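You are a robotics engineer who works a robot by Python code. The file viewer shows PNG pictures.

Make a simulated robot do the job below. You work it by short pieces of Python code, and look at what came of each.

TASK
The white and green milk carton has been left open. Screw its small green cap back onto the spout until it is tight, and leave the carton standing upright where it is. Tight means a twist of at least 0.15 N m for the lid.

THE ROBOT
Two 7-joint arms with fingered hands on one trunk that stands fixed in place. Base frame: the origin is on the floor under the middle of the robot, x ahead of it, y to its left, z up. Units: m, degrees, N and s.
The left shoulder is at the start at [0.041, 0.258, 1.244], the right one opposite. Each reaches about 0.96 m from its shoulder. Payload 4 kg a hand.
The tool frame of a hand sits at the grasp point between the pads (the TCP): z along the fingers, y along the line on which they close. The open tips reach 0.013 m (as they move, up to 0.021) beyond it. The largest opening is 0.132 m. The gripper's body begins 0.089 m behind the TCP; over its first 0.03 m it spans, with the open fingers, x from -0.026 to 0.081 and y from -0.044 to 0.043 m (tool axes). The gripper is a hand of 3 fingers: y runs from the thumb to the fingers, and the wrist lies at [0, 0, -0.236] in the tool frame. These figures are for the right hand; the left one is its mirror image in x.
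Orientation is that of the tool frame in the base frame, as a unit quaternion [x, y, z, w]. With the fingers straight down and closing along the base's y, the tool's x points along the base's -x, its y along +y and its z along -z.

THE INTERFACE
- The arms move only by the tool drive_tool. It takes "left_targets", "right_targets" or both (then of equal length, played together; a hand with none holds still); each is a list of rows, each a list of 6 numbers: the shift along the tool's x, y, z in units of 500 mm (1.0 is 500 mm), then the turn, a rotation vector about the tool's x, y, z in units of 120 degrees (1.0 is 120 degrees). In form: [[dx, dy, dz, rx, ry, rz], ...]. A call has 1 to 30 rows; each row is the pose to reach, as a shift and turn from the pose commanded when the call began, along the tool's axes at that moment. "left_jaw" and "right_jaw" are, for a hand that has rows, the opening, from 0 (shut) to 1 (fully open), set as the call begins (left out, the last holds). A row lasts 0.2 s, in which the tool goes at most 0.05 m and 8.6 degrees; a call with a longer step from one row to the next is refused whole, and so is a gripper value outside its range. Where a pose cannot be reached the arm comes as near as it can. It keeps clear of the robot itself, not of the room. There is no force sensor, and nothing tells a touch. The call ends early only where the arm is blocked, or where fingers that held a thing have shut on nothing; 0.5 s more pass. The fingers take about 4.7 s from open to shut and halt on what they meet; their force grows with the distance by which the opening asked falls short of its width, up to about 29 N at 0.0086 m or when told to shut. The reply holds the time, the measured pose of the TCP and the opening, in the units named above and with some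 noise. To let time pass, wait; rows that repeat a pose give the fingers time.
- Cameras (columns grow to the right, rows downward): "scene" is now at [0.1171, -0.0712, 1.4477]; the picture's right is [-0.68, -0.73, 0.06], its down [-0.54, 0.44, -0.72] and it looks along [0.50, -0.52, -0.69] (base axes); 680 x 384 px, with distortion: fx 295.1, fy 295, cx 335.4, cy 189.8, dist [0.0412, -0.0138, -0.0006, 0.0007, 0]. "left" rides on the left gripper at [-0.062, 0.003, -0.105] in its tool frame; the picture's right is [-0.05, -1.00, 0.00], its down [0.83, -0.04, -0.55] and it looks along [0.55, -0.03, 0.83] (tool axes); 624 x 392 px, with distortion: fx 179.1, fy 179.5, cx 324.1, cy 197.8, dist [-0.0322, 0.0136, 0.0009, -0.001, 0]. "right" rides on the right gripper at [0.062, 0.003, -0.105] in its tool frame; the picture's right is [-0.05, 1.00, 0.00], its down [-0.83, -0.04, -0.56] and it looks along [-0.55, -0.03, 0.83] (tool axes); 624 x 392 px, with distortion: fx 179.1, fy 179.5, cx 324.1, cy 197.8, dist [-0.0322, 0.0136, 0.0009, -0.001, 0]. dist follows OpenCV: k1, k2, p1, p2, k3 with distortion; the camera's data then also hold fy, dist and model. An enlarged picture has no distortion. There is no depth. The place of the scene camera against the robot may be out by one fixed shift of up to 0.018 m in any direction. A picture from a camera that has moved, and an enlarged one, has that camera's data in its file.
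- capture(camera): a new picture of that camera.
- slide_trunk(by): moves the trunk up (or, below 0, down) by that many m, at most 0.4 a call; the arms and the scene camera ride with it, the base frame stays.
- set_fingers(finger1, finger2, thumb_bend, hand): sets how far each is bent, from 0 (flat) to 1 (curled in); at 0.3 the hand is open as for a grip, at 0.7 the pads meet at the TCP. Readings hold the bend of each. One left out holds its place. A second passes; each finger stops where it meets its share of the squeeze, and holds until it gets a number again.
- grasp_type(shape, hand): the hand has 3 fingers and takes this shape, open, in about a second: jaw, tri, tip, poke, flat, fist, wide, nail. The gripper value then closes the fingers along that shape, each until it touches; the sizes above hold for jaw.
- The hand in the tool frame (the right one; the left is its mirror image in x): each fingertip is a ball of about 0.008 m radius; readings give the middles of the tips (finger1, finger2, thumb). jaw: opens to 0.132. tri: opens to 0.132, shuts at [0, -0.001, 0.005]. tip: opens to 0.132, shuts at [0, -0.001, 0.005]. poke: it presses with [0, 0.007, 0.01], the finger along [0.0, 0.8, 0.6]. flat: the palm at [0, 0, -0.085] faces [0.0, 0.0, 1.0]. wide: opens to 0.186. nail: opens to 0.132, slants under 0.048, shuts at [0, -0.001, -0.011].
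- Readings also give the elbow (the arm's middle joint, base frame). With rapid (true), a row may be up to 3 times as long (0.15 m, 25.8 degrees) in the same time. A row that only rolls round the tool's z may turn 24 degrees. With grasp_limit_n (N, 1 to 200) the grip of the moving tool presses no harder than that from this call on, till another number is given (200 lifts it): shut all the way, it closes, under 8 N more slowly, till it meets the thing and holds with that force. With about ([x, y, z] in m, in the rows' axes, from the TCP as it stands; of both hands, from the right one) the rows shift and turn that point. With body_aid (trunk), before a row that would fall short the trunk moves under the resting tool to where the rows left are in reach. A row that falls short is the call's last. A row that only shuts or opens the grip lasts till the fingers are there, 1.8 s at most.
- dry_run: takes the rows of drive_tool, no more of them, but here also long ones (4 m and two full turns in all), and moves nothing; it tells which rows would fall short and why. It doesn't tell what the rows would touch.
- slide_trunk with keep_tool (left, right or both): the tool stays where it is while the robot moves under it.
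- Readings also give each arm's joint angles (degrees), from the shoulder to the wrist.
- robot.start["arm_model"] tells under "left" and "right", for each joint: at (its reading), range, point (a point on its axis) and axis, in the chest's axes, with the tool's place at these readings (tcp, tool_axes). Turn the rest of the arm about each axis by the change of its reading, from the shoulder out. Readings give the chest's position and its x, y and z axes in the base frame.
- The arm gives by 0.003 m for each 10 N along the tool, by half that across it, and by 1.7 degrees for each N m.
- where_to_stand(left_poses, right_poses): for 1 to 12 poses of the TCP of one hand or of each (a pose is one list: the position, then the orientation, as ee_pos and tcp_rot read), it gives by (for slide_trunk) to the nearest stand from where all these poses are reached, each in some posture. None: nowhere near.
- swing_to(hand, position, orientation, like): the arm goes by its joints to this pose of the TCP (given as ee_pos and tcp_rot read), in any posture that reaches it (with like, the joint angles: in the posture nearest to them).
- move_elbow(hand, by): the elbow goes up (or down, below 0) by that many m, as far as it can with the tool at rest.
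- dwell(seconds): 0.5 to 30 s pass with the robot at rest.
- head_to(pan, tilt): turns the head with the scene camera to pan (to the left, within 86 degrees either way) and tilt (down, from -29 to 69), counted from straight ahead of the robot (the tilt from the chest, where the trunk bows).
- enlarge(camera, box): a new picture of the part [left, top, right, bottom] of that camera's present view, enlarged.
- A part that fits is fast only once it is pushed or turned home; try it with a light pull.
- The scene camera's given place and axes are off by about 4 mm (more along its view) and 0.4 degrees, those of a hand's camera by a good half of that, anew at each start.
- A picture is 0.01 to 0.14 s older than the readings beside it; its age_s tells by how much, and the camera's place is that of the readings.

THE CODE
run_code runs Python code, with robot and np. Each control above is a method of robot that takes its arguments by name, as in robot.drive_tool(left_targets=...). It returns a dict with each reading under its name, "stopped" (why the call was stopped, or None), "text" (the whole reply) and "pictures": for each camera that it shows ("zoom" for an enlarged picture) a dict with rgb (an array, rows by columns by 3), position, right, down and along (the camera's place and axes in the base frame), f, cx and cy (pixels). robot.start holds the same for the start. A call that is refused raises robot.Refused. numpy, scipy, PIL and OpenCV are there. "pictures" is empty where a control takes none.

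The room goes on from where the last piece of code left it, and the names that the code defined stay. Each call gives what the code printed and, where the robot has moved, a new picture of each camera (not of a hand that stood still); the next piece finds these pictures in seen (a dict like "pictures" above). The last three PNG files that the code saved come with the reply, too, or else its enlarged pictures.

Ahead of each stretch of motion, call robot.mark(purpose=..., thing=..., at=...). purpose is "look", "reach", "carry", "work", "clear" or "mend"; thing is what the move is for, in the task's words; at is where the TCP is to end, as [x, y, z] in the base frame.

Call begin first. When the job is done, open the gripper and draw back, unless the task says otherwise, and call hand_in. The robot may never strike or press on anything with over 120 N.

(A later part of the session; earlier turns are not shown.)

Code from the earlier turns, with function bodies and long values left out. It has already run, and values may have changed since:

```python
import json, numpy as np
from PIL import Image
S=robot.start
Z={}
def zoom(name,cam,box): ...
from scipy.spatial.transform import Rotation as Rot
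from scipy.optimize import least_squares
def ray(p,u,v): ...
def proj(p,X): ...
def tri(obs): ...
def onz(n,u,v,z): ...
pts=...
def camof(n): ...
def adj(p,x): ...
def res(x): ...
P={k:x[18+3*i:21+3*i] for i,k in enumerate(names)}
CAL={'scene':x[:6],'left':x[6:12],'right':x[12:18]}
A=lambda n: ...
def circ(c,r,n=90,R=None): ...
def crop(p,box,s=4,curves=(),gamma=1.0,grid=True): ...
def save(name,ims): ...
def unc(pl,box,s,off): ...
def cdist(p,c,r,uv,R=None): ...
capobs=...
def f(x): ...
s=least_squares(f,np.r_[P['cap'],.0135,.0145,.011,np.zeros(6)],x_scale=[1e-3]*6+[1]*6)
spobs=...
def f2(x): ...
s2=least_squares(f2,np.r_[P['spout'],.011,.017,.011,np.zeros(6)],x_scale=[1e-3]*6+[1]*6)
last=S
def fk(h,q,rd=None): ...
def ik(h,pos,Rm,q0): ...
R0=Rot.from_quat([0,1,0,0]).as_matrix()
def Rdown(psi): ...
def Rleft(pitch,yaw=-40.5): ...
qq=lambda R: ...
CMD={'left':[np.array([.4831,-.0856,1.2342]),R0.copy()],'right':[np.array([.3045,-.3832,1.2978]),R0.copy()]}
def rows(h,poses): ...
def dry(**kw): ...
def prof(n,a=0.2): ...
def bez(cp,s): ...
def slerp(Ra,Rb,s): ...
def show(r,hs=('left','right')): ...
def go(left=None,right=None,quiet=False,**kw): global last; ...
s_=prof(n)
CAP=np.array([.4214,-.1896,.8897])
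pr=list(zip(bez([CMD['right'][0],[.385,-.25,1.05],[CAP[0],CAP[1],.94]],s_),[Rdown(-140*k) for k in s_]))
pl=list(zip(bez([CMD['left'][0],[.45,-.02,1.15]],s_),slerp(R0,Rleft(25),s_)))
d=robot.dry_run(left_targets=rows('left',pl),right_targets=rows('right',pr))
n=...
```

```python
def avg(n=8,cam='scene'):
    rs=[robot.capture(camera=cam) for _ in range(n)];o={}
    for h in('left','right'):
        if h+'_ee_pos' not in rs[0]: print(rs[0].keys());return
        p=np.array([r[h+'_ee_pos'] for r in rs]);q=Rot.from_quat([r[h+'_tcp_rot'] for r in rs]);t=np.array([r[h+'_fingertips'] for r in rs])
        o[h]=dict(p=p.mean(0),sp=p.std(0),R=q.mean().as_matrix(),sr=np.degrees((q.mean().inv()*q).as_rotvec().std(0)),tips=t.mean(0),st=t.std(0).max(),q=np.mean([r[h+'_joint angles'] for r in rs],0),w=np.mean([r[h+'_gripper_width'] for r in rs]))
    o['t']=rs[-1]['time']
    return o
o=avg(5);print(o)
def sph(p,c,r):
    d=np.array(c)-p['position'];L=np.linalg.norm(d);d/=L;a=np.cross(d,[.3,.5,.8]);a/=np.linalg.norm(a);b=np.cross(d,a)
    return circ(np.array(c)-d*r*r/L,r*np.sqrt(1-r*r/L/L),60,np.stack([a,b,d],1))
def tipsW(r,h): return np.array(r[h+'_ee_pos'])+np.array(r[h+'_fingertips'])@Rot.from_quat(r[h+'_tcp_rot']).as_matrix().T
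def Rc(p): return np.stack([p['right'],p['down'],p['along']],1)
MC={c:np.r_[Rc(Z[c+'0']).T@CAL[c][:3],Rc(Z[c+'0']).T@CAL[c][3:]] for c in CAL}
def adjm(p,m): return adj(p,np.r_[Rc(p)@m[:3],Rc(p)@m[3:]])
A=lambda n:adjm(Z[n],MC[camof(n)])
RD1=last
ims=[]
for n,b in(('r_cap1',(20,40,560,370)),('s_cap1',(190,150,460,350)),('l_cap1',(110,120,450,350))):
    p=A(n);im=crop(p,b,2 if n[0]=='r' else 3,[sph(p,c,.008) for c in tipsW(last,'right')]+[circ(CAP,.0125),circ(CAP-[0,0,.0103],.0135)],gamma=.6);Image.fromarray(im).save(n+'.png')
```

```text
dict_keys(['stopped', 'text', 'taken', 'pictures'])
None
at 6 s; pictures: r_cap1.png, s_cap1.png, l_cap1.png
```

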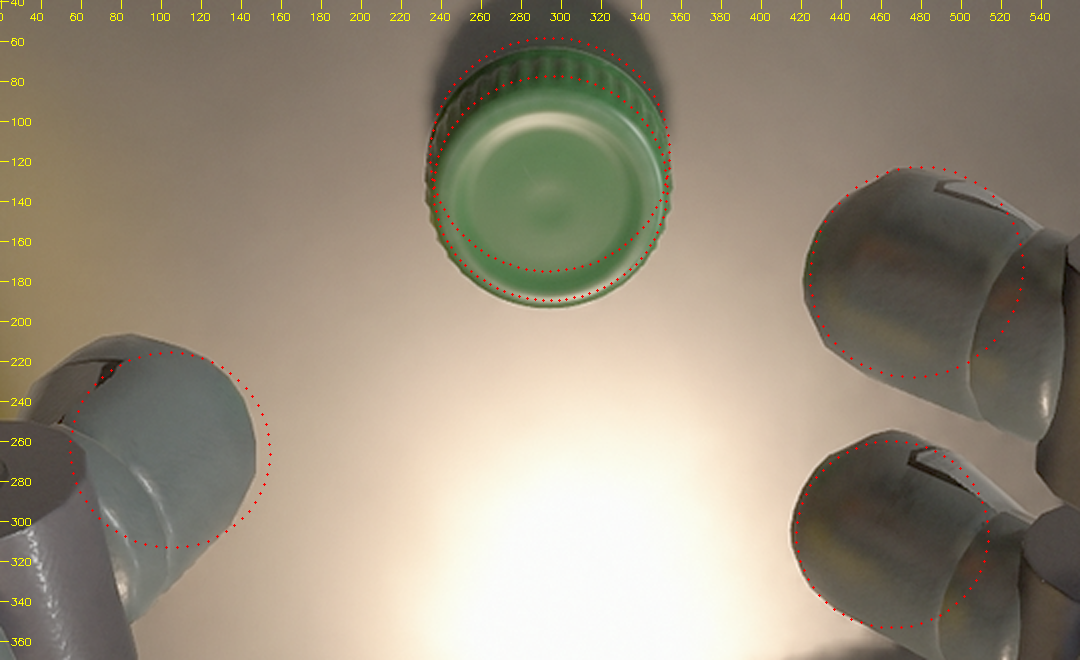

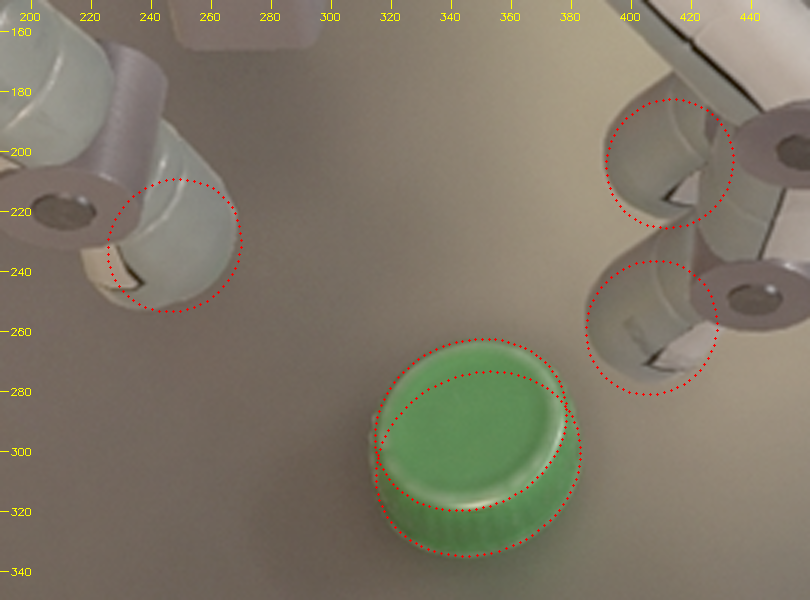

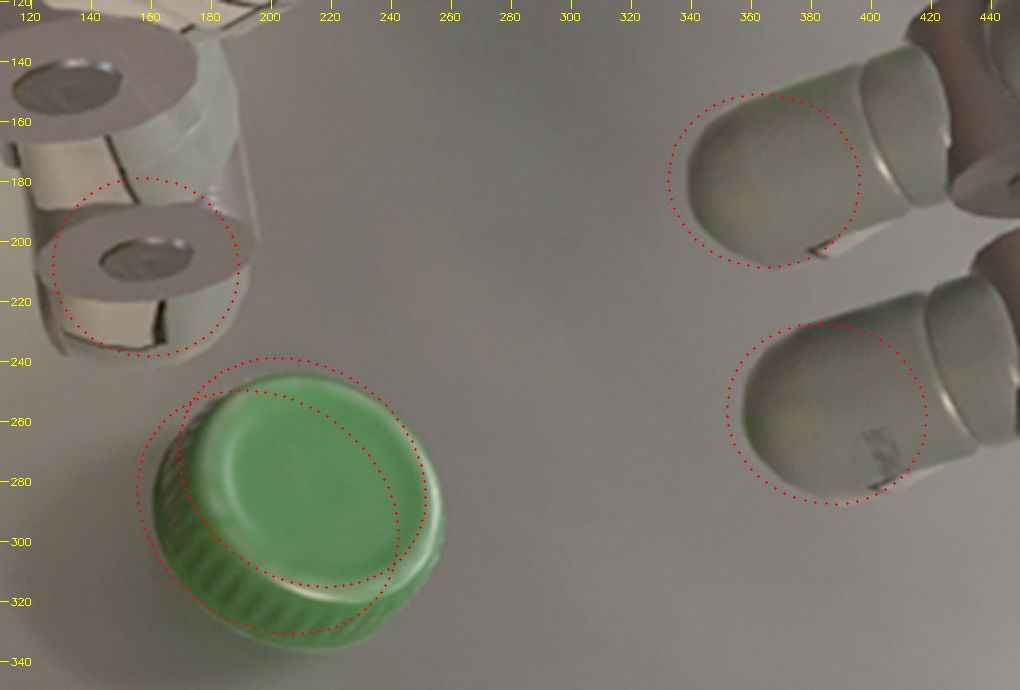

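```python
b1=((20,40),2,0);b2=((190,150),3,0);b3=((110,120),3,0)
capobs['r_cap1']=(unc([(450,255),(490,292),(548,308),(610,290),(650,250)],*b1),unc([(424,175),(445,110),(490,66),(552,46),(620,70),(660,122),(672,180)],*b1))
capobs['s_cap1']=(unc([(380,410),(420,360),(480,339),(535,356),(562,390)],*b2),unc([(374,490),(405,538),(465,557),(530,535),(572,490),(581,450)],*b2))
capobs['l_cap1']=(unc([(235,388),(290,373),(360,394),(420,450),(443,515)],*b3),unc([(175,437),(153,495),(180,575),(240,630),(315,651),(385,625)],*b3))
tipobs=[('r_cap1',0,unc([(803,275),(825,215),(890,170),(822,345)],*b1)),('r_cap1',1,unc([(790,530),(825,460),(892,431),(815,595)],*b1)),('r_cap1',2,unc([(130,334),(200,358),(245,405),(255,470),(225,530)],*b1)),
('s_cap1',0,unc([(603,155),(620,198),(665,219),(620,112)],*b2)),('s_cap1',1,unc([(585,315),(603,362),(650,382),(605,272)],*b2)),('s_cap1',2,unc([(145,311),(200,293),(236,235),(222,185),(100,290)],*b2)),
('l_cap1',0,unc([(686,185),(712,120),(760,96),(712,243),(775,267)],*b3)),('l_cap1',1,unc([(742,415),(770,350),(820,324),(770,478),(835,502)],*b3)),('l_cap1',2,unc([(65,355),(150,367),(215,335),(245,290)],*b3))]
pts['spout']=[('l_top',341.5,220.5),('r_top',294.5,253.5),('s_top',309,130.5)]
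names=[k for k in pts if k not in('cap','spout')]
def view(n): return n[0]+('1' if n.endswith('1') else '0')
views=['s0','l0','r0','s1','l1','r1']
def unpack(x):
    M={'scene':x[:6],'left':x[6:12],'right':x[12:18]};V={v:x[18+6*i:24+6*i] for i,v in enumerate(views)}
    return M,V,x[54:60],x[60:66],x[66:68],x[68:].reshape(-1,3)
TW=tipsW(RD1,'right')
def sdist(p,c,r,uv):
    out=[]
    for u,v in uv:
        o,d=ray(p,u,v);w=c-o;out.append((np.linalg.norm(w-d*(w@d))-r)/np.linalg.norm(w)*p['f'])
    return np.array(out)
def cdist(p,c,r,uv,R=None):
    R=np.eye(3) if R is None else R
    K=np.array([[p['f'],0,p['cx']],[0,p['f'],p['cy']],[0,0,1]]);H=K@Rc(p).T@np.stack([R[:,0]*r,R[:,1]*r,np.array(c)-p['position']],1)
    Hi=np.linalg.inv(H);w=np.c_[uv,np.ones(len(uv))]@Hi.T;xy=w[:,:2]/w[:,2:];rho=np.linalg.norm(xy,axis=1);nrm=xy/rho[:,None]
    g=(nrm@Hi[:2,:2]-rho[:,None]*Hi[2,:2])/w[:,2:]
    return (rho-1)/np.linalg.norm(g,axis=1)
def res(x):
    M,V,c,sp,rt,X=unpack(x);cache={}
    def C(n):
        if n not in cache: cache[n]=adjm(Z[n],M[camof(n)]+V[view(n)])
        return cache[n]
    r=[]
    for i,k in enumerate(names):
        for n,u,v in pts[k]: r+=list((proj(C(n),X[i])[0]-[u,v])/2.5)
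    for n,(top,bot) in capobs.items(): r+=list(cdist(C(n),c[:3],c[3],top))+list(cdist(C(n),c[:3]-[0,0,c[5]],c[4],bot))
    for n,(top,bot) in spobs.items(): r+=list(cdist(C(n),sp[:3],sp[3],top))+list(cdist(C(n),sp[:3]-[0,0,sp[5]],sp[4],bot))
    for n,i,uv in tipobs: r+=list(sdist(C(n),TW[i],rt[i//2],uv)/2)
    r+=list(x[:3]/0.009)+list(x[3:6]/np.radians(.3))
    for j in(6,12): r+=list(x[j:j+3]/0.0015)+list(x[j+3:j+6]/np.radians(.18))
    for v in views: r+=list(V[v][:3]/.0003)+list(V[v][3:]/np.radians(.07))
    return np.array(r)
x0=np.r_[MC['scene'],MC['left'],MC['right'],np.zeros(36),s.x[:6],s2.x[:6],.008,.009,np.concatenate([P[k] for k in names])]
sol=least_squares(res,x0,x_scale=.001,max_nfev=15)
M,V,c,sp,rt,X=unpack(sol.x);sd=np.sqrt(np.diag(np.linalg.inv(sol.jac.T@sol.jac)))
print(sol.cost,len(sol.fun));print(M);print(V);print('cap',c,sd[54:60]);print('spout',sp,sd[60:66]);print(rt)
for k,v in zip(names,X):print(k,v)
```

```text
54.197665648676725 260
{'scene': array([-0.0113, -0.0014, -0.0071, -0.0047,  0.0009,  0.002 ]), 'left': array([ 0.0004,  0.0004,  0.0027, -0.0026, -0.0015,  0.0003]), 'right': array([ 0.0007,  0.0009,  0.0017,  0.0011, -0.0019, -0.0019])}
{'s0': array([-0.    , -0.    , -0.    , -0.0001,  0.    ,  0.    ]), 'l0': array([-0.    ,  0.0001,  0.0001, -0.0009, -0.0001,  0.0001]), 'r0': array([-0.    , -0.0001,  0.    ,  0.0005, -0.0005, -0.0004]), 's1': array([-0.    ,  0.    ,  0.    , -0.0001,  0.    ,  0.0001]), 'l1': array([ 0.    , -0.0001,  0.0001,  0.0005, -0.0002, -0.    ]), 'r1': array([ 0.0001,  0.0001,  0.    , -0.0003,  0.0002,  0.0002])}
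cap [ 0.4195 -0.1896  0.8894  0.0125  0.0136  0.0093] [0.0002 0.0002 0.0005 0.0002 0.0001 0.0005]
spout [ 0.5454 -0.3019  1.113   0.0108  0.016   0.0101] [0.0005 0.0005 0.0007 0.0001 0.0001 0.0001]
[0.0076 0.0088]
topFL [ 0.5419 -0.2558  1.1013]
topFR [ 0.4995 -0.3061  1.1009]
topBR [ 0.5485 -0.3477  1.102 ]
topBL [ 0.5912 -0.298   1.1016]
botFL [ 0.5409 -0.2566  0.8802]
botFR [ 0.498  -0.3045  0.8839]
teal [ 0.6218 -0.4022  1.1871]
tapbot [ 0.6118 -0.4735  1.1147]
taptop [ 0.609  -0.4726  1.2198]
trayFL [ 0.5403 -0.4034  0.8942]
trayFR [ 0.5339 -0.688   0.9054]
at 6 s; pictures: none, as the robot has not moved
```

```python
MC=dict(M);CAP=c[:3].copy();SP=sp[:3].copy();P.update(dict(zip(names,X)))
def sync(h,r=None):
    r=r or last;CMD[h][0]=np.array(r[h+'_ee_pos'])
def line(h,p,R=None,n=5,a=.3):
    s_=prof(n,a);p0,Ra=CMD[h];R=Ra if R is None else R
    return list(zip([p0+(np.array(p)-p0)*k for k in s_],slerp(Ra,R,s_)))
sync('right')
robot.mark(purpose='reach',thing='small green cap',at=[.4209,-.1887,.8935])
r=go(right=line('right',[.4209,-.1887,.8936],n=6))
zoom('r_cap2','right',[260,150,400,240]);zoom('s_cap2','scene',[235,258,300,303]);zoom('l_cap2','left',[360,200,420,240]);
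```

```text
t 7.1 stopped None
right [0.4212, -0.1909, 0.8939] err mm [ 0.3 -2.2  0.3] rot err [ 0.07 -0.15  0.24] w 0.0439
   tips [[0.0114, 0.0293, 0.0053], [-0.0124, 0.0292, 0.0046], [-0.0007, -0.0308, 0.004]] q [-52.4, 142.6, 32.9, 113.0, -76.0, 48.8, 7.5] elbow [0.2896, -0.4516, 1.3734]
r_cap2 {'f': 768.5, 'cx': 285.7, 'cy': 206.4} (388, 624, 3)
s_cap2 {'f': 2538.8, 'cx': 921.0, 'cy': -584.0} (385, 680, 3)
l_cap2 {'f': 1725.1, 'cx': -328.7, 'cy': -20.9} (388, 624, 3)
at 7 s; pictures: scene, right, 036_zoom.png, 037_zoom.png, 038_zoom.png
```

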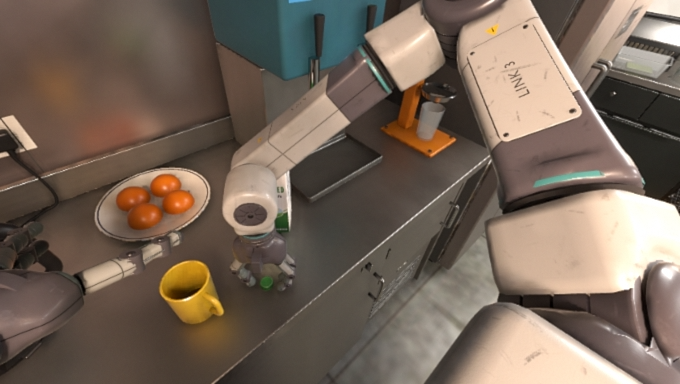

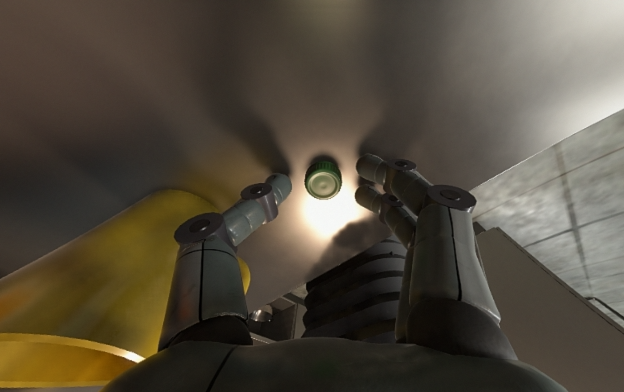

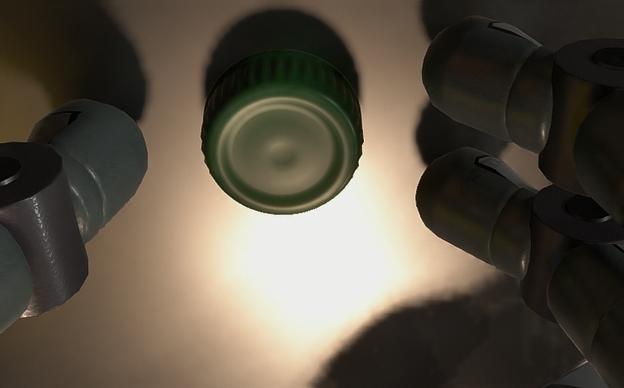

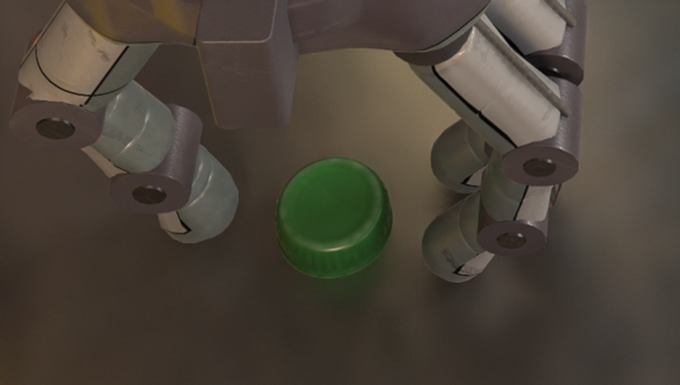

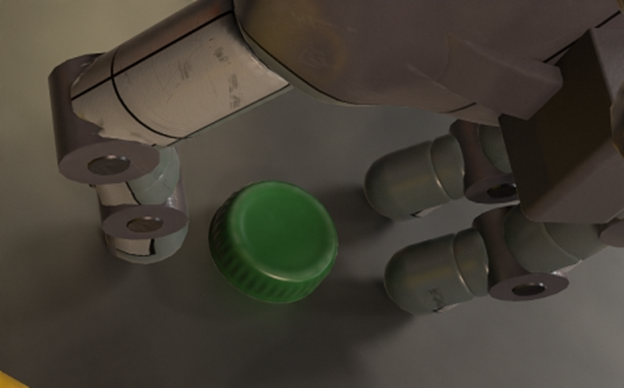

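```python
RD2=last
for n,b,sc in(('r_cap2',(20,0,560,280),2),('s_cap2',(140,100,520,300),3),('l_cap2',(90,130,470,330),3)):
    p=A(n);im=crop(p,b,sc,[sph(p,c,rr) for c,rr in zip(tipsW(last,'right'),(.0077,.0077,.0088))]+[circ(CAP,.0125),circ(CAP-[0,0,.0093],.0136)],gamma=.55);Image.fromarray(im).save(n+'.png')
print(Rdown(-140).T@(CAP-last['right_ee_pos']))
```

```text
[-0.0021  0.0001  0.0045]
at 7 s; pictures: r_cap2.png, s_cap2.png, l_cap2.png
```

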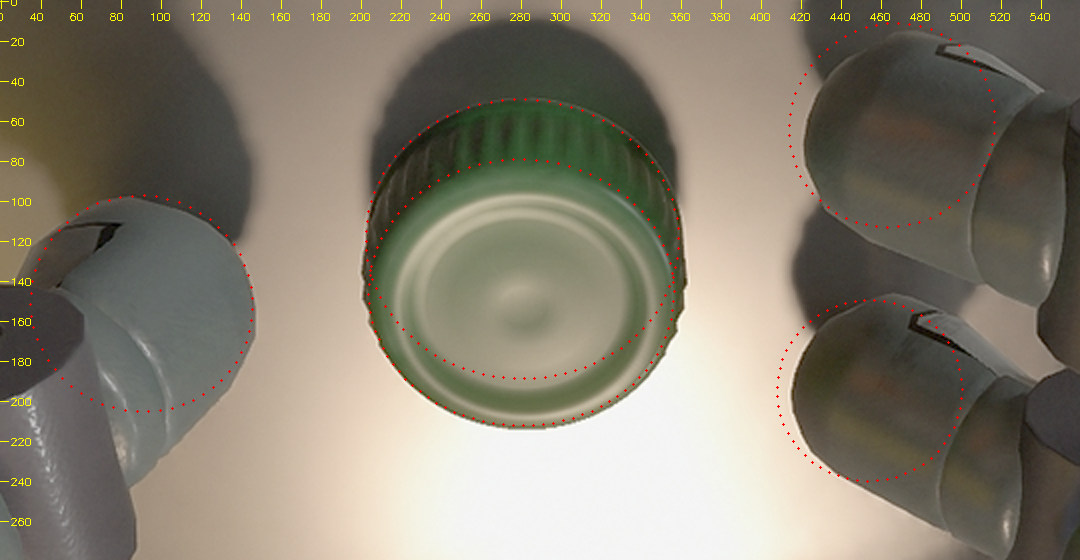

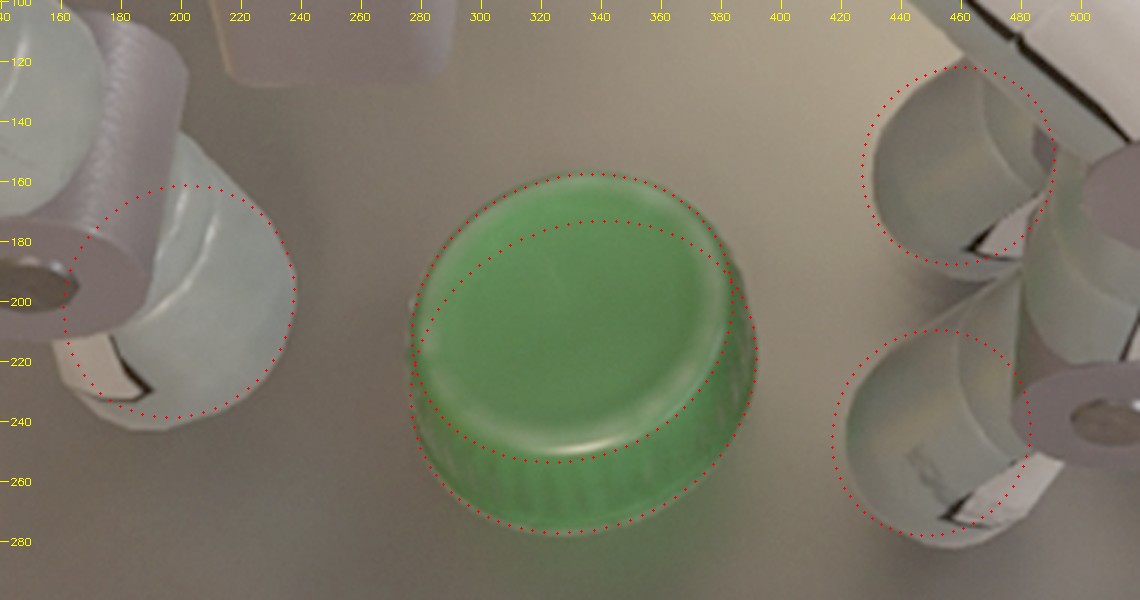

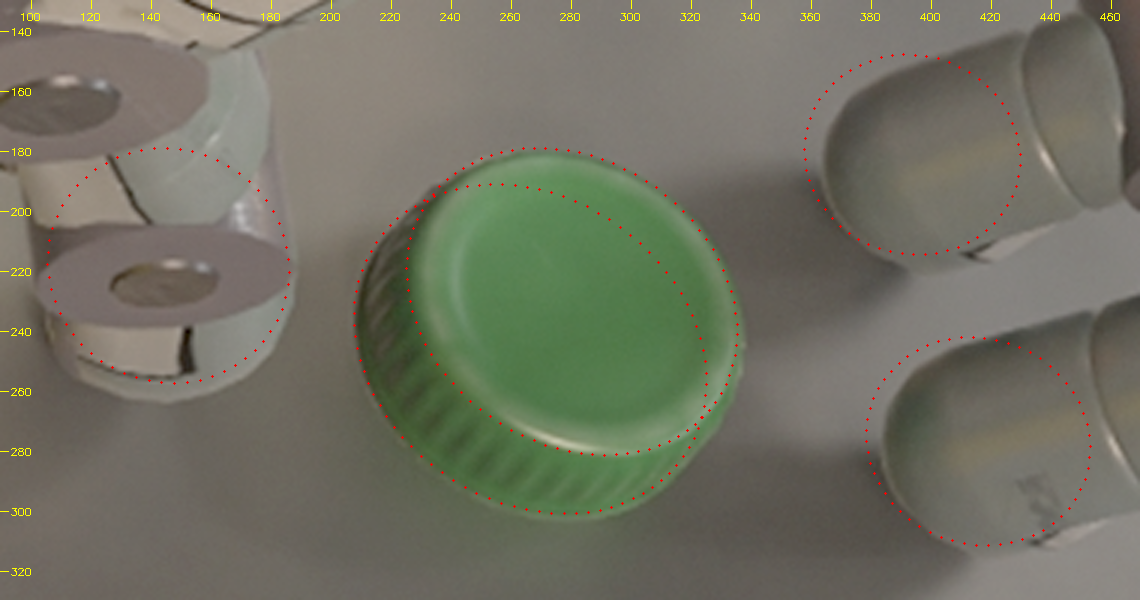

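```python
def camtool(r,h,p):
    R=Rot.from_quat(r[h+'_tcp_rot']).as_matrix();return R.T@(p['position']-r[h+'_ee_pos']),R.T@Rc(p)
CT={'right':[camtool(S,'right',Z['right0']),camtool(RD1,'right',Z['r_cap1']),camtool(RD2,'right',Z['r_cap2'])],'left':[camtool(S,'left',Z['left0']),camtool(RD1,'left',Z['l_cap1']),camtool(RD2,'left',Z['l_cap2'])]}
for h in CT:
    for t,R in CT[h]:print(h,t,Rot.from_matrix(R).as_euler('xyz',degrees=True))
for i in range(3):
    p=robot.capture(camera='right')['pictures']['right'];print(p['position'],p['right'],p['along'])
print(seen['right']['position'],Z['r_cap2']['position'],Z['l_cap1']['position'],Z['l_cap2']['position'])
def toolpose(h,p=None):
    p=p or robot.capture(camera=h)['pictures'][h]
    t=np.mean([a for a,b in CT[h]],0);R=Rot.from_matrix([b for a,b in CT[h]]).mean().as_matrix()
    Rt=Rot.from_matrix(Rc(p)@R.T).as_matrix();return p['position']-Rt@t,Rt
print(toolpose('right',Z['r_cap1']),toolpose('right',Z['r_cap2']))
b1=((20,0),2,0);b2=((140,100),3,0);b3=((90,130),3,0)
capobs['r_cap2']=(unc([(395,363),(450,412),(525,430),(605,410),(660,362)],*b1),unc([(366,235),(388,170),(450,116),(525,98),(600,116),(660,175),(682,240)],*b1))
capobs['s_cap2']=(unc([(425,275),(490,205),(590,172),(680,197),(720,238)],*b2),unc([(413,425),(465,500),(565,534),(680,497),(740,430),(757,365)],*b2))
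capobs['l_cap2']=(unc([(465,168),(545,152),(640,180),(715,250),(745,340)],*b3),unc([(385,228),(355,310),(390,415),(470,492),(575,521),(670,485)],*b3))
tipobs+=[('s_cap2',0,unc([(872,180),(895,245),(965,279),(900,108)],*b2)),('s_cap2',1,unc([(845,440),(872,515),(950,548),(875,368)],*b2)),('s_cap2',2,unc([(150,431),(245,393),(295,295),(272,220),(65,388)],*b2)),
('l_cap2',0,unc([(824,165),(850,92),(910,58),(850,235),(930,272)],*b3)),('l_cap2',1,unc([(883,440),(912,372),(970,341),(915,520),(995,556)],*b3)),('l_cap2',2,unc([(70,370),(165,403),(250,378),(290,320)],*b3))]
def view(n): return n[0]+(n[-1] if n[-1] in '12' else '0')
views=['s0','l0','r0','s1','l1','r1','s2','l2','r2'];NV=18+6*len(views)
TP={'1':toolpose('right',Z['r_cap1']),'2':toolpose('right',Z['r_cap2'])};FT=np.array(RD1['right_fingertips'])
def unpack(x):
    M={'scene':x[:6],'left':x[6:12],'right':x[12:18]};V={v:x[18+6*i:24+6*i] for i,v in enumerate(views)};y=x[NV:]
    return M,V,y[:6],y[6:12],y[12:14],y[14:17],y[17:].reshape(-1,3)
def res(x):
    M,V,c,sp,rt,dt,X=unpack(x);cache={}
    def C(n):
        if n not in cache: cache[n]=adjm(Z[n],M[camof(n)]+V[view(n)])
        return cache[n]
    r=[]
    for i,k in enumerate(names):
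        for n,u,v in pts[k]: r+=list((proj(C(n),X[i])[0]-[u,v])/2.5)
    for n,(top,bot) in capobs.items(): r+=list(cdist(C(n),c[:3],c[3],top))+list(cdist(C(n),c[:3]-[0,0,c[5]],c[4],bot))
    for n,(top,bot) in spobs.items(): r+=list(cdist(C(n),sp[:3],sp[3],top))+list(cdist(C(n),sp[:3]-[0,0,sp[5]],sp[4],bot))
    for n,i,uv in tipobs:
        t,R=TP[n[-1]];r+=list(sdist(C(n),t+R@(FT[i]+dt),rt[i//2],uv)/2)
    r+=list(x[:3]/0.009)+list(x[3:6]/np.radians(.3))+list(dt/.0004)
    for j in(6,12): r+=list(x[j:j+3]/0.0015)+list(x[j+3:j+6]/np.radians(.18))
    for v in views: r+=list(V[v][:3]/.0002)+list(V[v][3:]/np.radians(.05))
    return np.array(r)
x0=np.r_[MC['scene'],MC['left'],MC['right'],np.zeros(6*len(views)),c,sp,.008,.009,0,0,0,np.concatenate([P[k] for k in names])]
sol=least_squares(res,x0,x_scale=.001,max_nfev=12)
M,V,c,sp,rt,dt,X=unpack(sol.x)
print(sol.cost,len(sol.fun));print(M);print('cap',c);print('spout',sp);print(rt,dt)
t,R=TP['2'];print('cap in tool',R.T@(c[:3]-t)-dt)
for k,v in list(zip(names,X))[:6]:print(k,v)
```

```text
right [ 0.061   0.0022 -0.1067] [-33.7426   0.0586  93.0207]
right [ 0.0619  0.003  -0.1054] [-33.74     0.0559  92.9449]
right [ 0.0616  0.0037 -0.1066] [-33.7272   0.044   92.8519]
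left [-0.061   0.0025 -0.1048] [-33.7589  -0.0777 -92.9694]
left [-0.0614  0.004  -0.1049] [-33.7903  -0.076  -93.1037]
left [-0.0615  0.004  -0.1049] [-33.809   -0.0657 -93.1118]
[ 0.466  -0.2338  1.0003] [-0.6832 -0.7303 -0.0003] [-0.4069  0.381  -0.8302]
[ 0.466  -0.2338  1.0003] [-0.6832 -0.7303 -0.0003] [-0.4069  0.381  -0.8302]
[ 0.466  -0.2338  1.0003] [-0.6832 -0.7303 -0.0003] [-0.4069  0.381  -0.8302]
[ 0.466  -0.2338  1.0003] [ 0.466  -0.2338  1.0003] [0.3974 0.0295 1.2502] [0.3975 0.029  1.2506]
(array([ 0.4211, -0.1884,  0.9412]), array([[ 0.7633, -0.6461,  0.0013],
       [-0.6461, -0.7633,  0.0038],
       [-0.0014, -0.0037, -1.    ]])) (array([ 0.4208, -0.1916,  0.8942]), array([[ 0.7643, -0.6448, -0.001 ],
       [-0.6448, -0.7643,  0.0026],
       [-0.0024, -0.0013, -1.    ]]))
97.11463911686403 342
{'scene': array([-0.0115,  0.0004, -0.0055, -0.0021,  0.001 ,  0.0029]), 'left': array([ 0.0009,  0.0007,  0.0041, -0.0006, -0.001 ,  0.0005]), 'right': array([ 0.0008,  0.    ,  0.0026, -0.0001, -0.0023, -0.0016])}
cap [ 0.4199 -0.1902  0.8896  0.0125  0.0136  0.0093]
spout [ 0.545  -0.3021  1.1128  0.0108  0.0159  0.01  ]
[0.0076 0.0091] [-0.0001 -0.0001 -0.0001]
cap in tool [-0.0015 -0.0004  0.0048]
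topFL [ 0.5416 -0.2561  1.101 ]
topFR [ 0.4992 -0.3063  1.1006]
topBR [ 0.5482 -0.3478  1.1018]
topBL [ 0.5907 -0.2983  1.1015]
botFL [ 0.5409 -0.2571  0.8806]
botFR [ 0.4981 -0.3048  0.8842]
at 7 s; pictures: none, as the robot has not moved
```

```python
MC=dict(M);CAP=c[:3].copy();SP=sp[:3].copy();P.update(dict(zip(names,X)))
tgt=CMD['right'][0]+CMD['right'][1]@np.array([-.001,-.0018,.0011])
r=go(right=[(tgt,CMD['right'][1])]*8,right_jaw=0.0,grasp_limit_n=12)
print(r['text'])
print(toolpose('right'))
zoom('r_cap3','right',[260,150,400,240]);zoom('s_cap3','scene',[235,258,300,303]);zoom('l_cap3','left',[360,200,420,240]);RD3=r
```

```text
t 8.8 stopped None
right [0.4187, -0.1888, 0.8941] err mm [-2.6 -2.1  1.6] rot err [ 0.11 -0.04  0.24] w 0.0206
   tips [[0.0118, 0.0182, 0.0048], [-0.0123, 0.0182, 0.0052], [0.0006, -0.0178, 0.0039]] q [-54.0, 141.4, 35.2, 112.8, -77.6, 50.6, 8.3] elbow [0.2929, -0.4577, 1.3623]
time: 8.8
left_ee_pos: [0.4477, -0.0189, 1.1507]
left_tcp_rot: [0.293, 0.79, -0.186, 0.505]
left_gripper_width: 0.1315
left_shape: jaw
left_bend: [0.3, 0.3, 0.3]
left_fingertips: [[-0.0116, 0.0743, 0.0045], [0.0123, 0.0742, 0.0049], [0.0, -0.0747, 0.0041]]
left_joint angles: [109.9, 48.7, -91.2, 138.4, -135.3, 53.1, -19.5]
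left_elbow: [0.2833, 0.4911, 1.3073]
right_ee_pos: [0.4187, -0.1888, 0.8941]
right_tcp_rot: [0.939, -0.344, 0.0, -0.001]
right_gripper_width: 0.0206
right_shape: jaw
right_bend: [0.64, 0.64, 0.64]
right_fingertips: [[0.0118, 0.0182, 0.0048], [-0.0123, 0.0182, 0.0052], [0.0006, -0.0178, 0.0039]]
right_joint angles: [-54.0, 141.4, 35.2, 112.8, -77.6, 50.6, 8.3]
right_elbow: [0.2929, -0.4577, 1.3623]
right joints allow a turn about the tool's z of: [160.0, -180.0]
trunk travel left (down, up): [-0.274, 0.188]
chest position: [0.005, -0.0012, 1.2473]
chest axes: [[0.9955, 0.0, -0.0952], [0.0, 1.0, 0.0001], [0.0952, -0.0001, 0.9955]]
head pan, tilt: [-43.0, 39.5]
(array([ 0.4216, -0.1906,  0.8934]), array([[ 0.7637, -0.6456,  0.001 ],
       [-0.6456, -0.7637,  0.0025],
       [-0.0008, -0.0025, -1.    ]]))
r_cap3 {'f': 768.5, 'cx': 285.7, 'cy': 206.4} (388, 624, 3)
s_cap3 {'f': 2538.8, 'cx': 921.0, 'cy': -584.0} (385, 680, 3)
l_cap3 {'f': 1725.1, 'cx': -328.7, 'cy': -20.9} (388, 624, 3)
at 9 s; pictures: scene, right, 045_zoom.png, 046_zoom.png, 047_zoom.png
```

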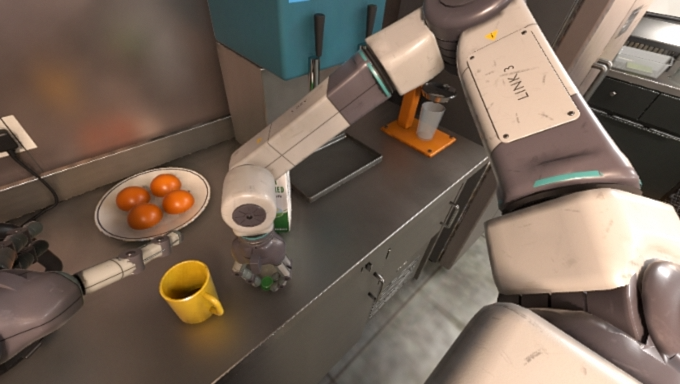

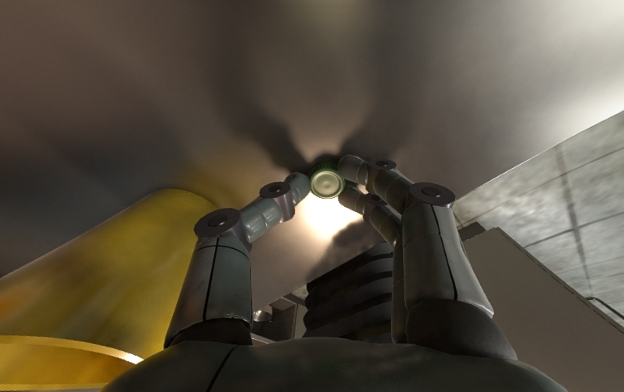

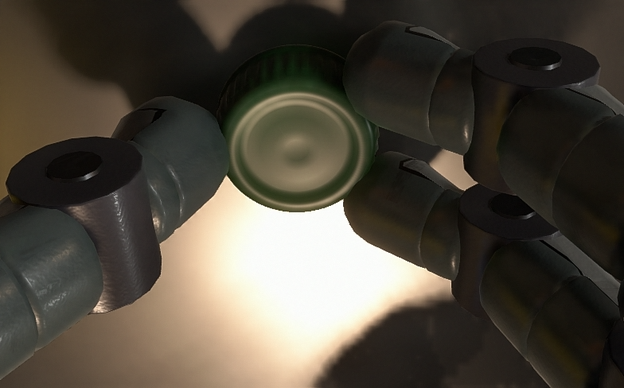

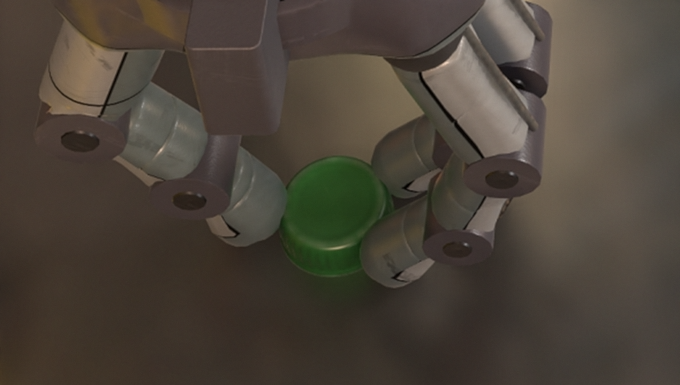

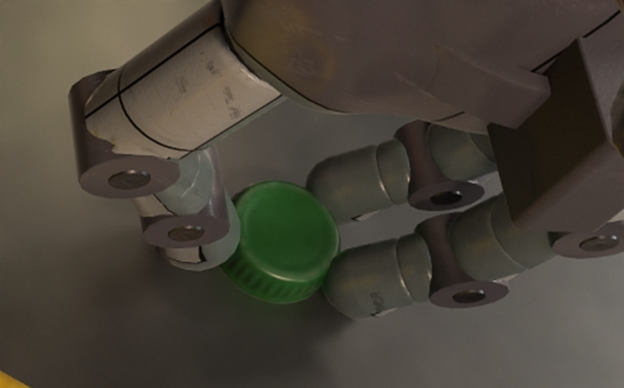

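```python
CMD['right'][0]=np.array([.4213,-.1893,.893])
robot.mark(purpose='carry',thing='small green cap',at=[.545,-.302,1.122])
r=go(right=line('right',CMD['right'][0]+[0,0,.025],n=4))
print(toolpose('right'))
zoom('r_cap4','right',[260,150,400,240]);zoom('s_cap4','scene',[232,251,297,296]);zoom('l_cap4','left',[362,194,422,234]);RD4=r
```

```text
t 10.0 stopped None
right [0.4219, -0.1875, 0.9192] err mm [0.6 1.8 1.2] rot err [ 0.11 -0.04  0.24] w 0.0206
   tips [[0.0118, 0.0182, 0.0048], [-0.0123, 0.0182, 0.0052], [0.0006, -0.0178, 0.0039]] q [-51.0, 140.2, 35.9, 114.0, -75.6, 52.9, 7.3] elbow [0.2806, -0.4588, 1.3741]
(array([ 0.4218, -0.1884,  0.9173]), array([[ 0.7625, -0.647 ,  0.001 ],
       [-0.647 , -0.7625,  0.0033],
       [-0.0014, -0.0032, -1.    ]]))
r_cap4 {'f': 768.5, 'cx': 285.7, 'cy': 206.4} (388, 624, 3)
s_cap4 {'f': 2534.3, 'cx': 945.9, 'cy': -522.9} (385, 680, 3)
l_cap4 {'f': 1725.1, 'cx': -347.8, 'cy': 37.5} (388, 624, 3)
at 10 s; pictures: scene, right, 051_zoom.png, 052_zoom.png, 053_zoom.png
```

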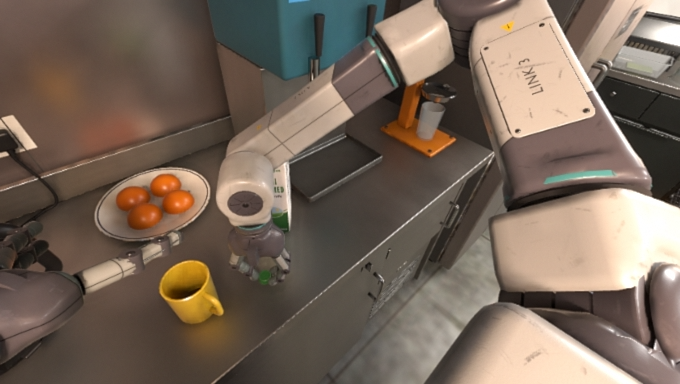

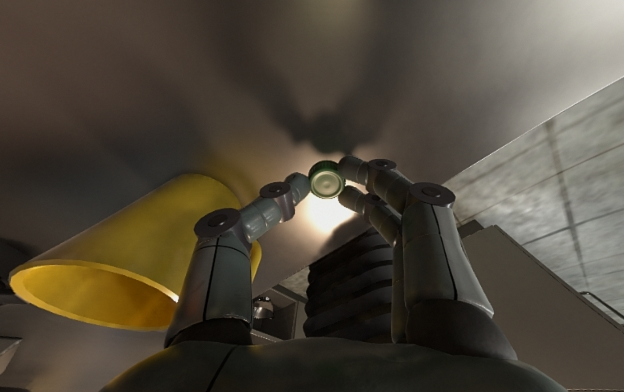

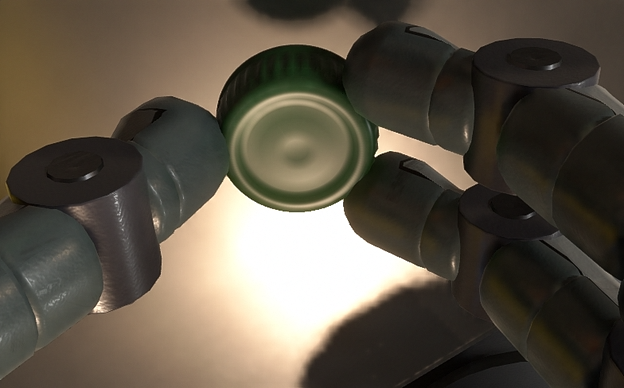

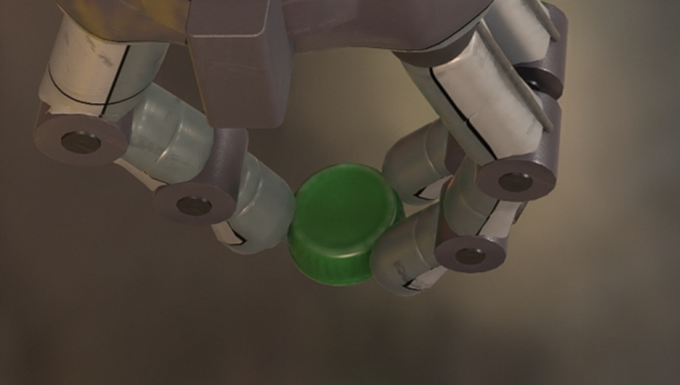

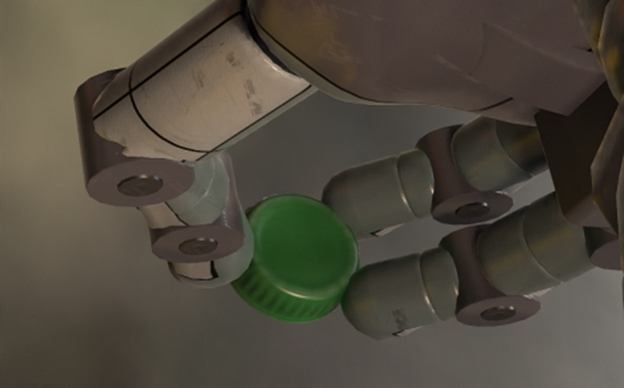

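```python
t,R=toolpose('right')
for nm,a,b in(('thumb dip',(193,205),(198,246)),('thumb pip',(80,141),(141,185)),('f2 dip',(470,256),(505,313))):
    X_,e=tri([(A('s_cap4'),*a),(A('l_cap4'),*b)]);print(nm,R.T@(X_-t),e)
cen=np.mean([P[k] for k in('topFL','topFR','topBR','topBL')],0);print(cen)
for a,b in(('topFL','topBL'),('topFR','topBR'),('topFR','topFL'),('topBR','topBL'),('botFR','botFL')):
    d=P[b]-P[a];print(a,b,np.linalg.norm(d),np.degrees(np.arctan2(d[1],d[0])))
for pitch,zz,back in((15,1.035,.008),(15,1.045,.01),(20,1.03,.008),(12,1.04,.008)):
    Rl=Rleft(pitch);ap=np.array([np.cos(np.radians(-40.5)),np.sin(np.radians(-40.5)),0]);tl=np.r_[cen[:2],zz]-back*ap
    out=[]
    for v in([-.081,0,-.089],[-.062,0,-.105],[-.028,0,-.085],[-.081,0,-.119]):
        w=tl+Rl@v;out.append(((np.r_[cen[:2],0]-w)@ap,w[2]))
    cam=tl+Rl@[-.062,.003,-.105];Rcam=Rl@CT['left'][0][1]
    p=dict(Z['left0']);p.update(position=cam,right=Rcam[:,0],down=Rcam[:,1],along=Rcam[:,2])
    print(pitch,zz,np.round(out,3).tolist(),proj(p,np.array([SP-[0,0,.01],SP,SP+[0,0,.012]])).round(0).tolist())
n=24;s_=prof(n)
pp=bez([CMD['right'][0],[.415,-.195,1.12],[.42,-.23,1.2],[SP[0],SP[1],1.19],[SP[0],SP[1],1.142]],s_)
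pr=list(zip(pp,[Rdown(-140-135*k) for k in s_]))
print(np.c_[pp,np.linalg.norm(pp[:,:2]-SP[:2],axis=1)])
dry(right=pr)
```

```text
thumb dip [-0.011  -0.0277 -0.0168] [0.0003 0.0003]
thumb pip [-0.0119 -0.0475 -0.0445] [0.0004 0.0004]
f2 dip [-0.0219  0.0341 -0.0134] [0.0001 0.0001]
[ 0.5449 -0.3021  1.1012]
topFL topBL 0.06476810738929421 -40.649531003509026
topFR topBR 0.0641920314237628 -40.32725794149637
topFR topFL 0.06566306504320928 49.85425442884634
topBR topBL 0.06529842306320695 49.34215273910666
botFR botFL 0.06418551028819308 48.12914206881471
15 1.035 [[0.073, 1.136], [0.093, 1.122], [0.083, 1.084], [0.102, 1.144]] [[332.0, 65.0], [334.0, 34.0], [337.0, -14.0]]
15 1.045 [[0.075, 1.146], [0.095, 1.132], [0.085, 1.094], [0.104, 1.154]] [[330.0, 89.0], [332.0, 64.0], [334.0, 26.0]]
20 1.03 [[0.064, 1.137], [0.085, 1.124], [0.078, 1.085], [0.092, 1.147]] [[333.0, 52.0], [336.0, 16.0], [340.0, -46.0]]
12 1.04 [[0.078, 1.138], [0.098, 1.122], [0.085, 1.085], [0.108, 1.144]] [[331.0, 77.0], [332.0, 50.0], [335.0, 10.0]]
[[ 0.4212 -0.1894  0.9201  0.1674]
 [ 0.421  -0.1896  0.9263  0.1674]
 [ 0.4208 -0.1899  0.9366  0.1674]
 [ 0.4204 -0.1906  0.951   0.1672]
 [ 0.42   -0.1917  0.9695  0.1668]
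 [ 0.4199 -0.1932  0.9892  0.1659]
 [ 0.42   -0.195   1.0089  0.1646]
 [ 0.4205 -0.1974  1.0285  0.1626]
 [ 0.4216 -0.2004  1.0481  0.1599]
 [ 0.4235 -0.204   1.0674  0.1562]
 [ 0.4263 -0.2085  1.0865  0.1511]
 [ 0.4305 -0.2141  1.105   0.1445]
 [ 0.4363 -0.2208  1.1227  0.1358]
 [ 0.4442 -0.2289  1.1389  0.1246]
 [ 0.4545 -0.2383  1.1528  0.1107]
 [ 0.4672 -0.2489  1.1636  0.0943]
 [ 0.4818 -0.2602  1.1706  0.0758]
 [ 0.4977 -0.2716  1.1735  0.0563]
 [ 0.514  -0.2827  1.1722  0.0366]
 [ 0.5287 -0.2921  1.1666  0.0191]
 [ 0.5387 -0.2983  1.1584  0.0073]
 [ 0.5437 -0.3013  1.15    0.0016]
 [ 0.545  -0.302   1.144   0.0001]
 [ 0.545  -0.3021  1.142   0.    ]]
every row is in reach
right fingertips at the last pose, as now bent (base frame): [[0.562, -0.287, 1.137], [0.564, -0.311, 1.137], [0.527, -0.302, 1.138]]
at 10 s; pictures: scene
```

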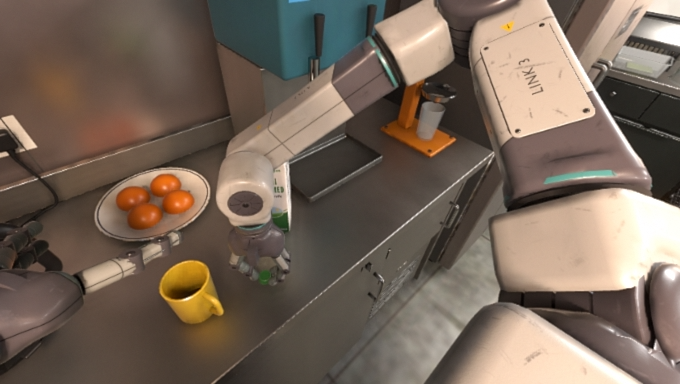

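```python
RL=Rleft(14);TL=np.r_[cen[:2],1.043]-.011*ap
sl=prof(19,.3)
ppl=bez([CMD['left'][0],[.425,-.13,1.10],TL-.14*ap+[0,0,.01],TL],sl)
pl=[tuple(CMD['left'])]*11+list(zip(ppl,slerp(CMD['left'][1],RL,sl)))
pr30=pr+[pr[-1]]*6
side=np.array([-ap[1],ap[0],0])
cl=[]
for p,R in pl[11:]:
    o=[]
    for v in([0,-.058,.005],[0,.058,.005]):
        w=p+R@v-cen;o.append(np.linalg.norm(np.maximum(np.abs([w@ap,w@side])-.035,0))-.009)
    cl.append(o)
print(np.round(cl,3).T)
d=robot.dry_run(left_targets=rows('left',pl),right_targets=rows('right',pr30));print(d['text'])
if 'every row is in reach' in d['text'] and np.min(cl)>.008:
    robot.mark(purpose='carry',thing='small green cap',at=[.545,-.302,1.142])
    r=go(left=pl,right=pr30,left_jaw=.76);RD5=r
    print(r['text']);print(toolpose('left'),toolpose('right'))
```

```text
[[0.214 0.21  0.203 0.194 0.183 0.17  0.156 0.141 0.124 0.105 0.084 0.063
  0.041 0.023 0.014 0.014 0.014 0.014 0.014]
 [0.268 0.262 0.253 0.24  0.224 0.204 0.183 0.162 0.14  0.117 0.094 0.071
  0.047 0.027 0.016 0.014 0.014 0.014 0.014]]
every row is in reach
left fingertips at the last pose, as now bent (base frame): [[0.589, -0.242, 1.055], [0.584, -0.238, 1.032], [0.489, -0.353, 1.044]]
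right fingertips at the last pose, as now bent (base frame): [[0.562, -0.287, 1.137], [0.564, -0.311, 1.137], [0.527, -0.302, 1.138]]
t 17.2 stopped None
left [0.534, -0.2928, 1.0457] err mm [-2.6  2.1  2.7] rot err [-0.04  0.37 -0.02] w 0.0985
   tips [[-0.0122, 0.0577, 0.0045], [0.0121, 0.0577, 0.0046], [-0.0004, -0.0596, 0.0041]] q [117.0, -14.6, -118.3, 92.8, -163.8, 52.8, 30.5] elbow [0.3445, 0.1464, 1.3534]
right [0.5457, -0.301, 1.1438] err mm [0.7 1.1 1.8] rot err [0.16 0.01 0.06] w 0.0206
   tips [[0.0118, 0.0182, 0.0048], [-0.0123, 0.0182, 0.0052], [0.0006, -0.0178, 0.0039]] q [-45.7, 128.6, 55.2, 87.6, -66.9, 88.8, -156.3] elbow [0.2289, -0.512, 1.3754]
time: 17.2
left_ee_pos: [0.534, -0.2928, 1.0457]
left_tcp_rot: [0.273, 0.741, -0.212, 0.575]
left_gripper_width: 0.0985
left_shape: jaw
left_bend: [0.4, 0.4, 0.4]
left_fingertips: [[-0.0122, 0.0577, 0.0045], [0.0121, 0.0577, 0.0046], [-0.0004, -0.0596, 0.0041]]
left_joint angles: [117.0, -14.6, -118.3, 92.8, -163.8, 52.8, 30.5]
left_elbow: [0.3445, 0.1464, 1.3534]
right_ee_pos: [0.5457, -0.301, 1.1438]
right_tcp_rot: [0.676, 0.737, -0.001, -0.001]
right_gripper_width: 0.0206
right_shape: jaw
right_bend: [0.64, 0.64, 0.64]
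right_fingertips: [[0.0118, 0.0182, 0.0048], [-0.0123, 0.0182, 0.0052], [0.0006, -0.0178, 0.0039]]
right_joint angles: [-45.7, 128.6, 55.2, 87.6, -66.9, 88.8, -156.3]
right_elbow: [0.2289, -0.512, 1.3754]
left joints allow a turn about the tool's z of: [10.0, -140.0]
right joints allow a turn about the tool's z of: [340.0, -10.0]
trunk travel left (down, up): [-0.274, 0.188]
chest position: [0.0048, -0.0033, 1.2485]
chest axes: [[0.9956, 0.0002, -0.0936], [0.0, 1.0, 0.0021], [0.0936, -0.0021, 0.9956]]
head pan, tilt: [-43.0, 39.5]
(array([ 0.5353, -0.2937,  1.048 ]), array([[-0.1856,  0.6503,  0.7366],
       [ 0.1597,  0.7596, -0.6304],
       [-0.9696,  0.0006, -0.2448]])) (array([ 0.5451, -0.3   ,  1.1426]), array([[-0.0862,  0.9963, -0.0053],
       [ 0.9963,  0.0862,  0.0004],
       [ 0.0008, -0.0053, -1.    ]]))
at 17 s; pictures: scene, right, left
```

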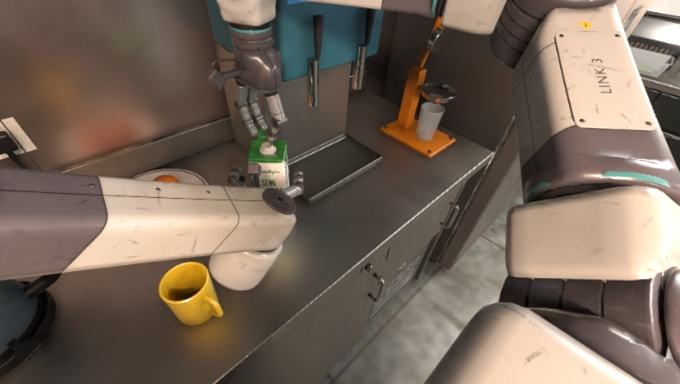

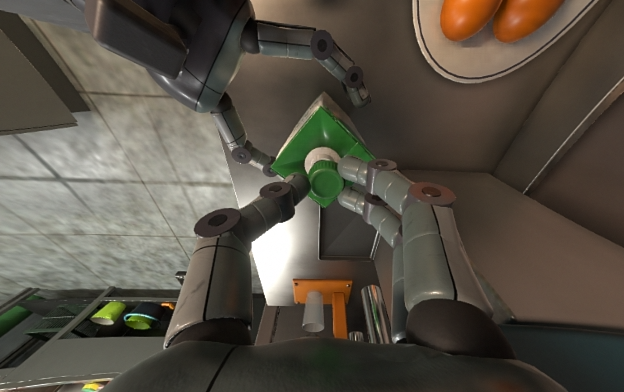

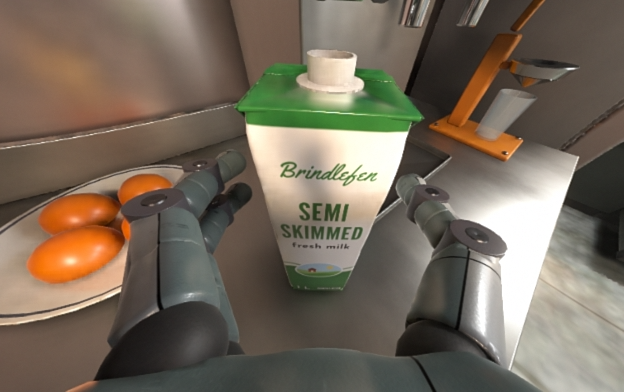

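```python
for k in seen: Z[k+'5']=seen[k]
t,R=toolpose('left',Z['left5'])
print('carton centre in left tool',R.T@(np.r_[cen[:2],1.045]-t))
p=A('left5')
def seg(a,b,n=25):return np.linspace(a,b,n)
cv=[seg(P['topFL'],P['topFR']),seg(P['topBL'],P['topBR']),seg(P['topFL'],P['topFL']-[0,0,.221]),seg(P['topFR'],P['topFR']-[0,0,.221]),circ(SP,.0108,40),circ(SP-[0,0,.01],.016,40)]+[sph(p,t+R@np.array(v),rr) for v,rr in zip(last['left_fingertips'],(.0077,.0077,.009))]
Image.fromarray(crop(p,(190,20,470,310),3,cv)).save('a.png')
dry(right=[(np.r_[SP[:2],1.121],Rdown(-275)),(np.r_[SP[:2],1.119],Rdown(-165)),(np.r_[SP[:2],1.117],Rdown(-55)),(np.r_[SP[:2],1.116],Rdown(50))])
```

```text
carton centre in left tool [-0.0002 -0.0002  0.0131]
right hand would fall short: row 3, 4 (row 3: joint 1, 7 at its end (1 is at the shoulder); short by 0.001 m and 121.0 degrees; another posture of the arm reaches the last pose; with body_aid the robot looks for a place from which the rows are in reach)
right fingertips at the last pose, as now bent (base frame): [[0.551, -0.28, 1.111], [0.567, -0.298, 1.111], [0.531, -0.312, 1.112]]
at 17 s; pictures: scene, a.png
```

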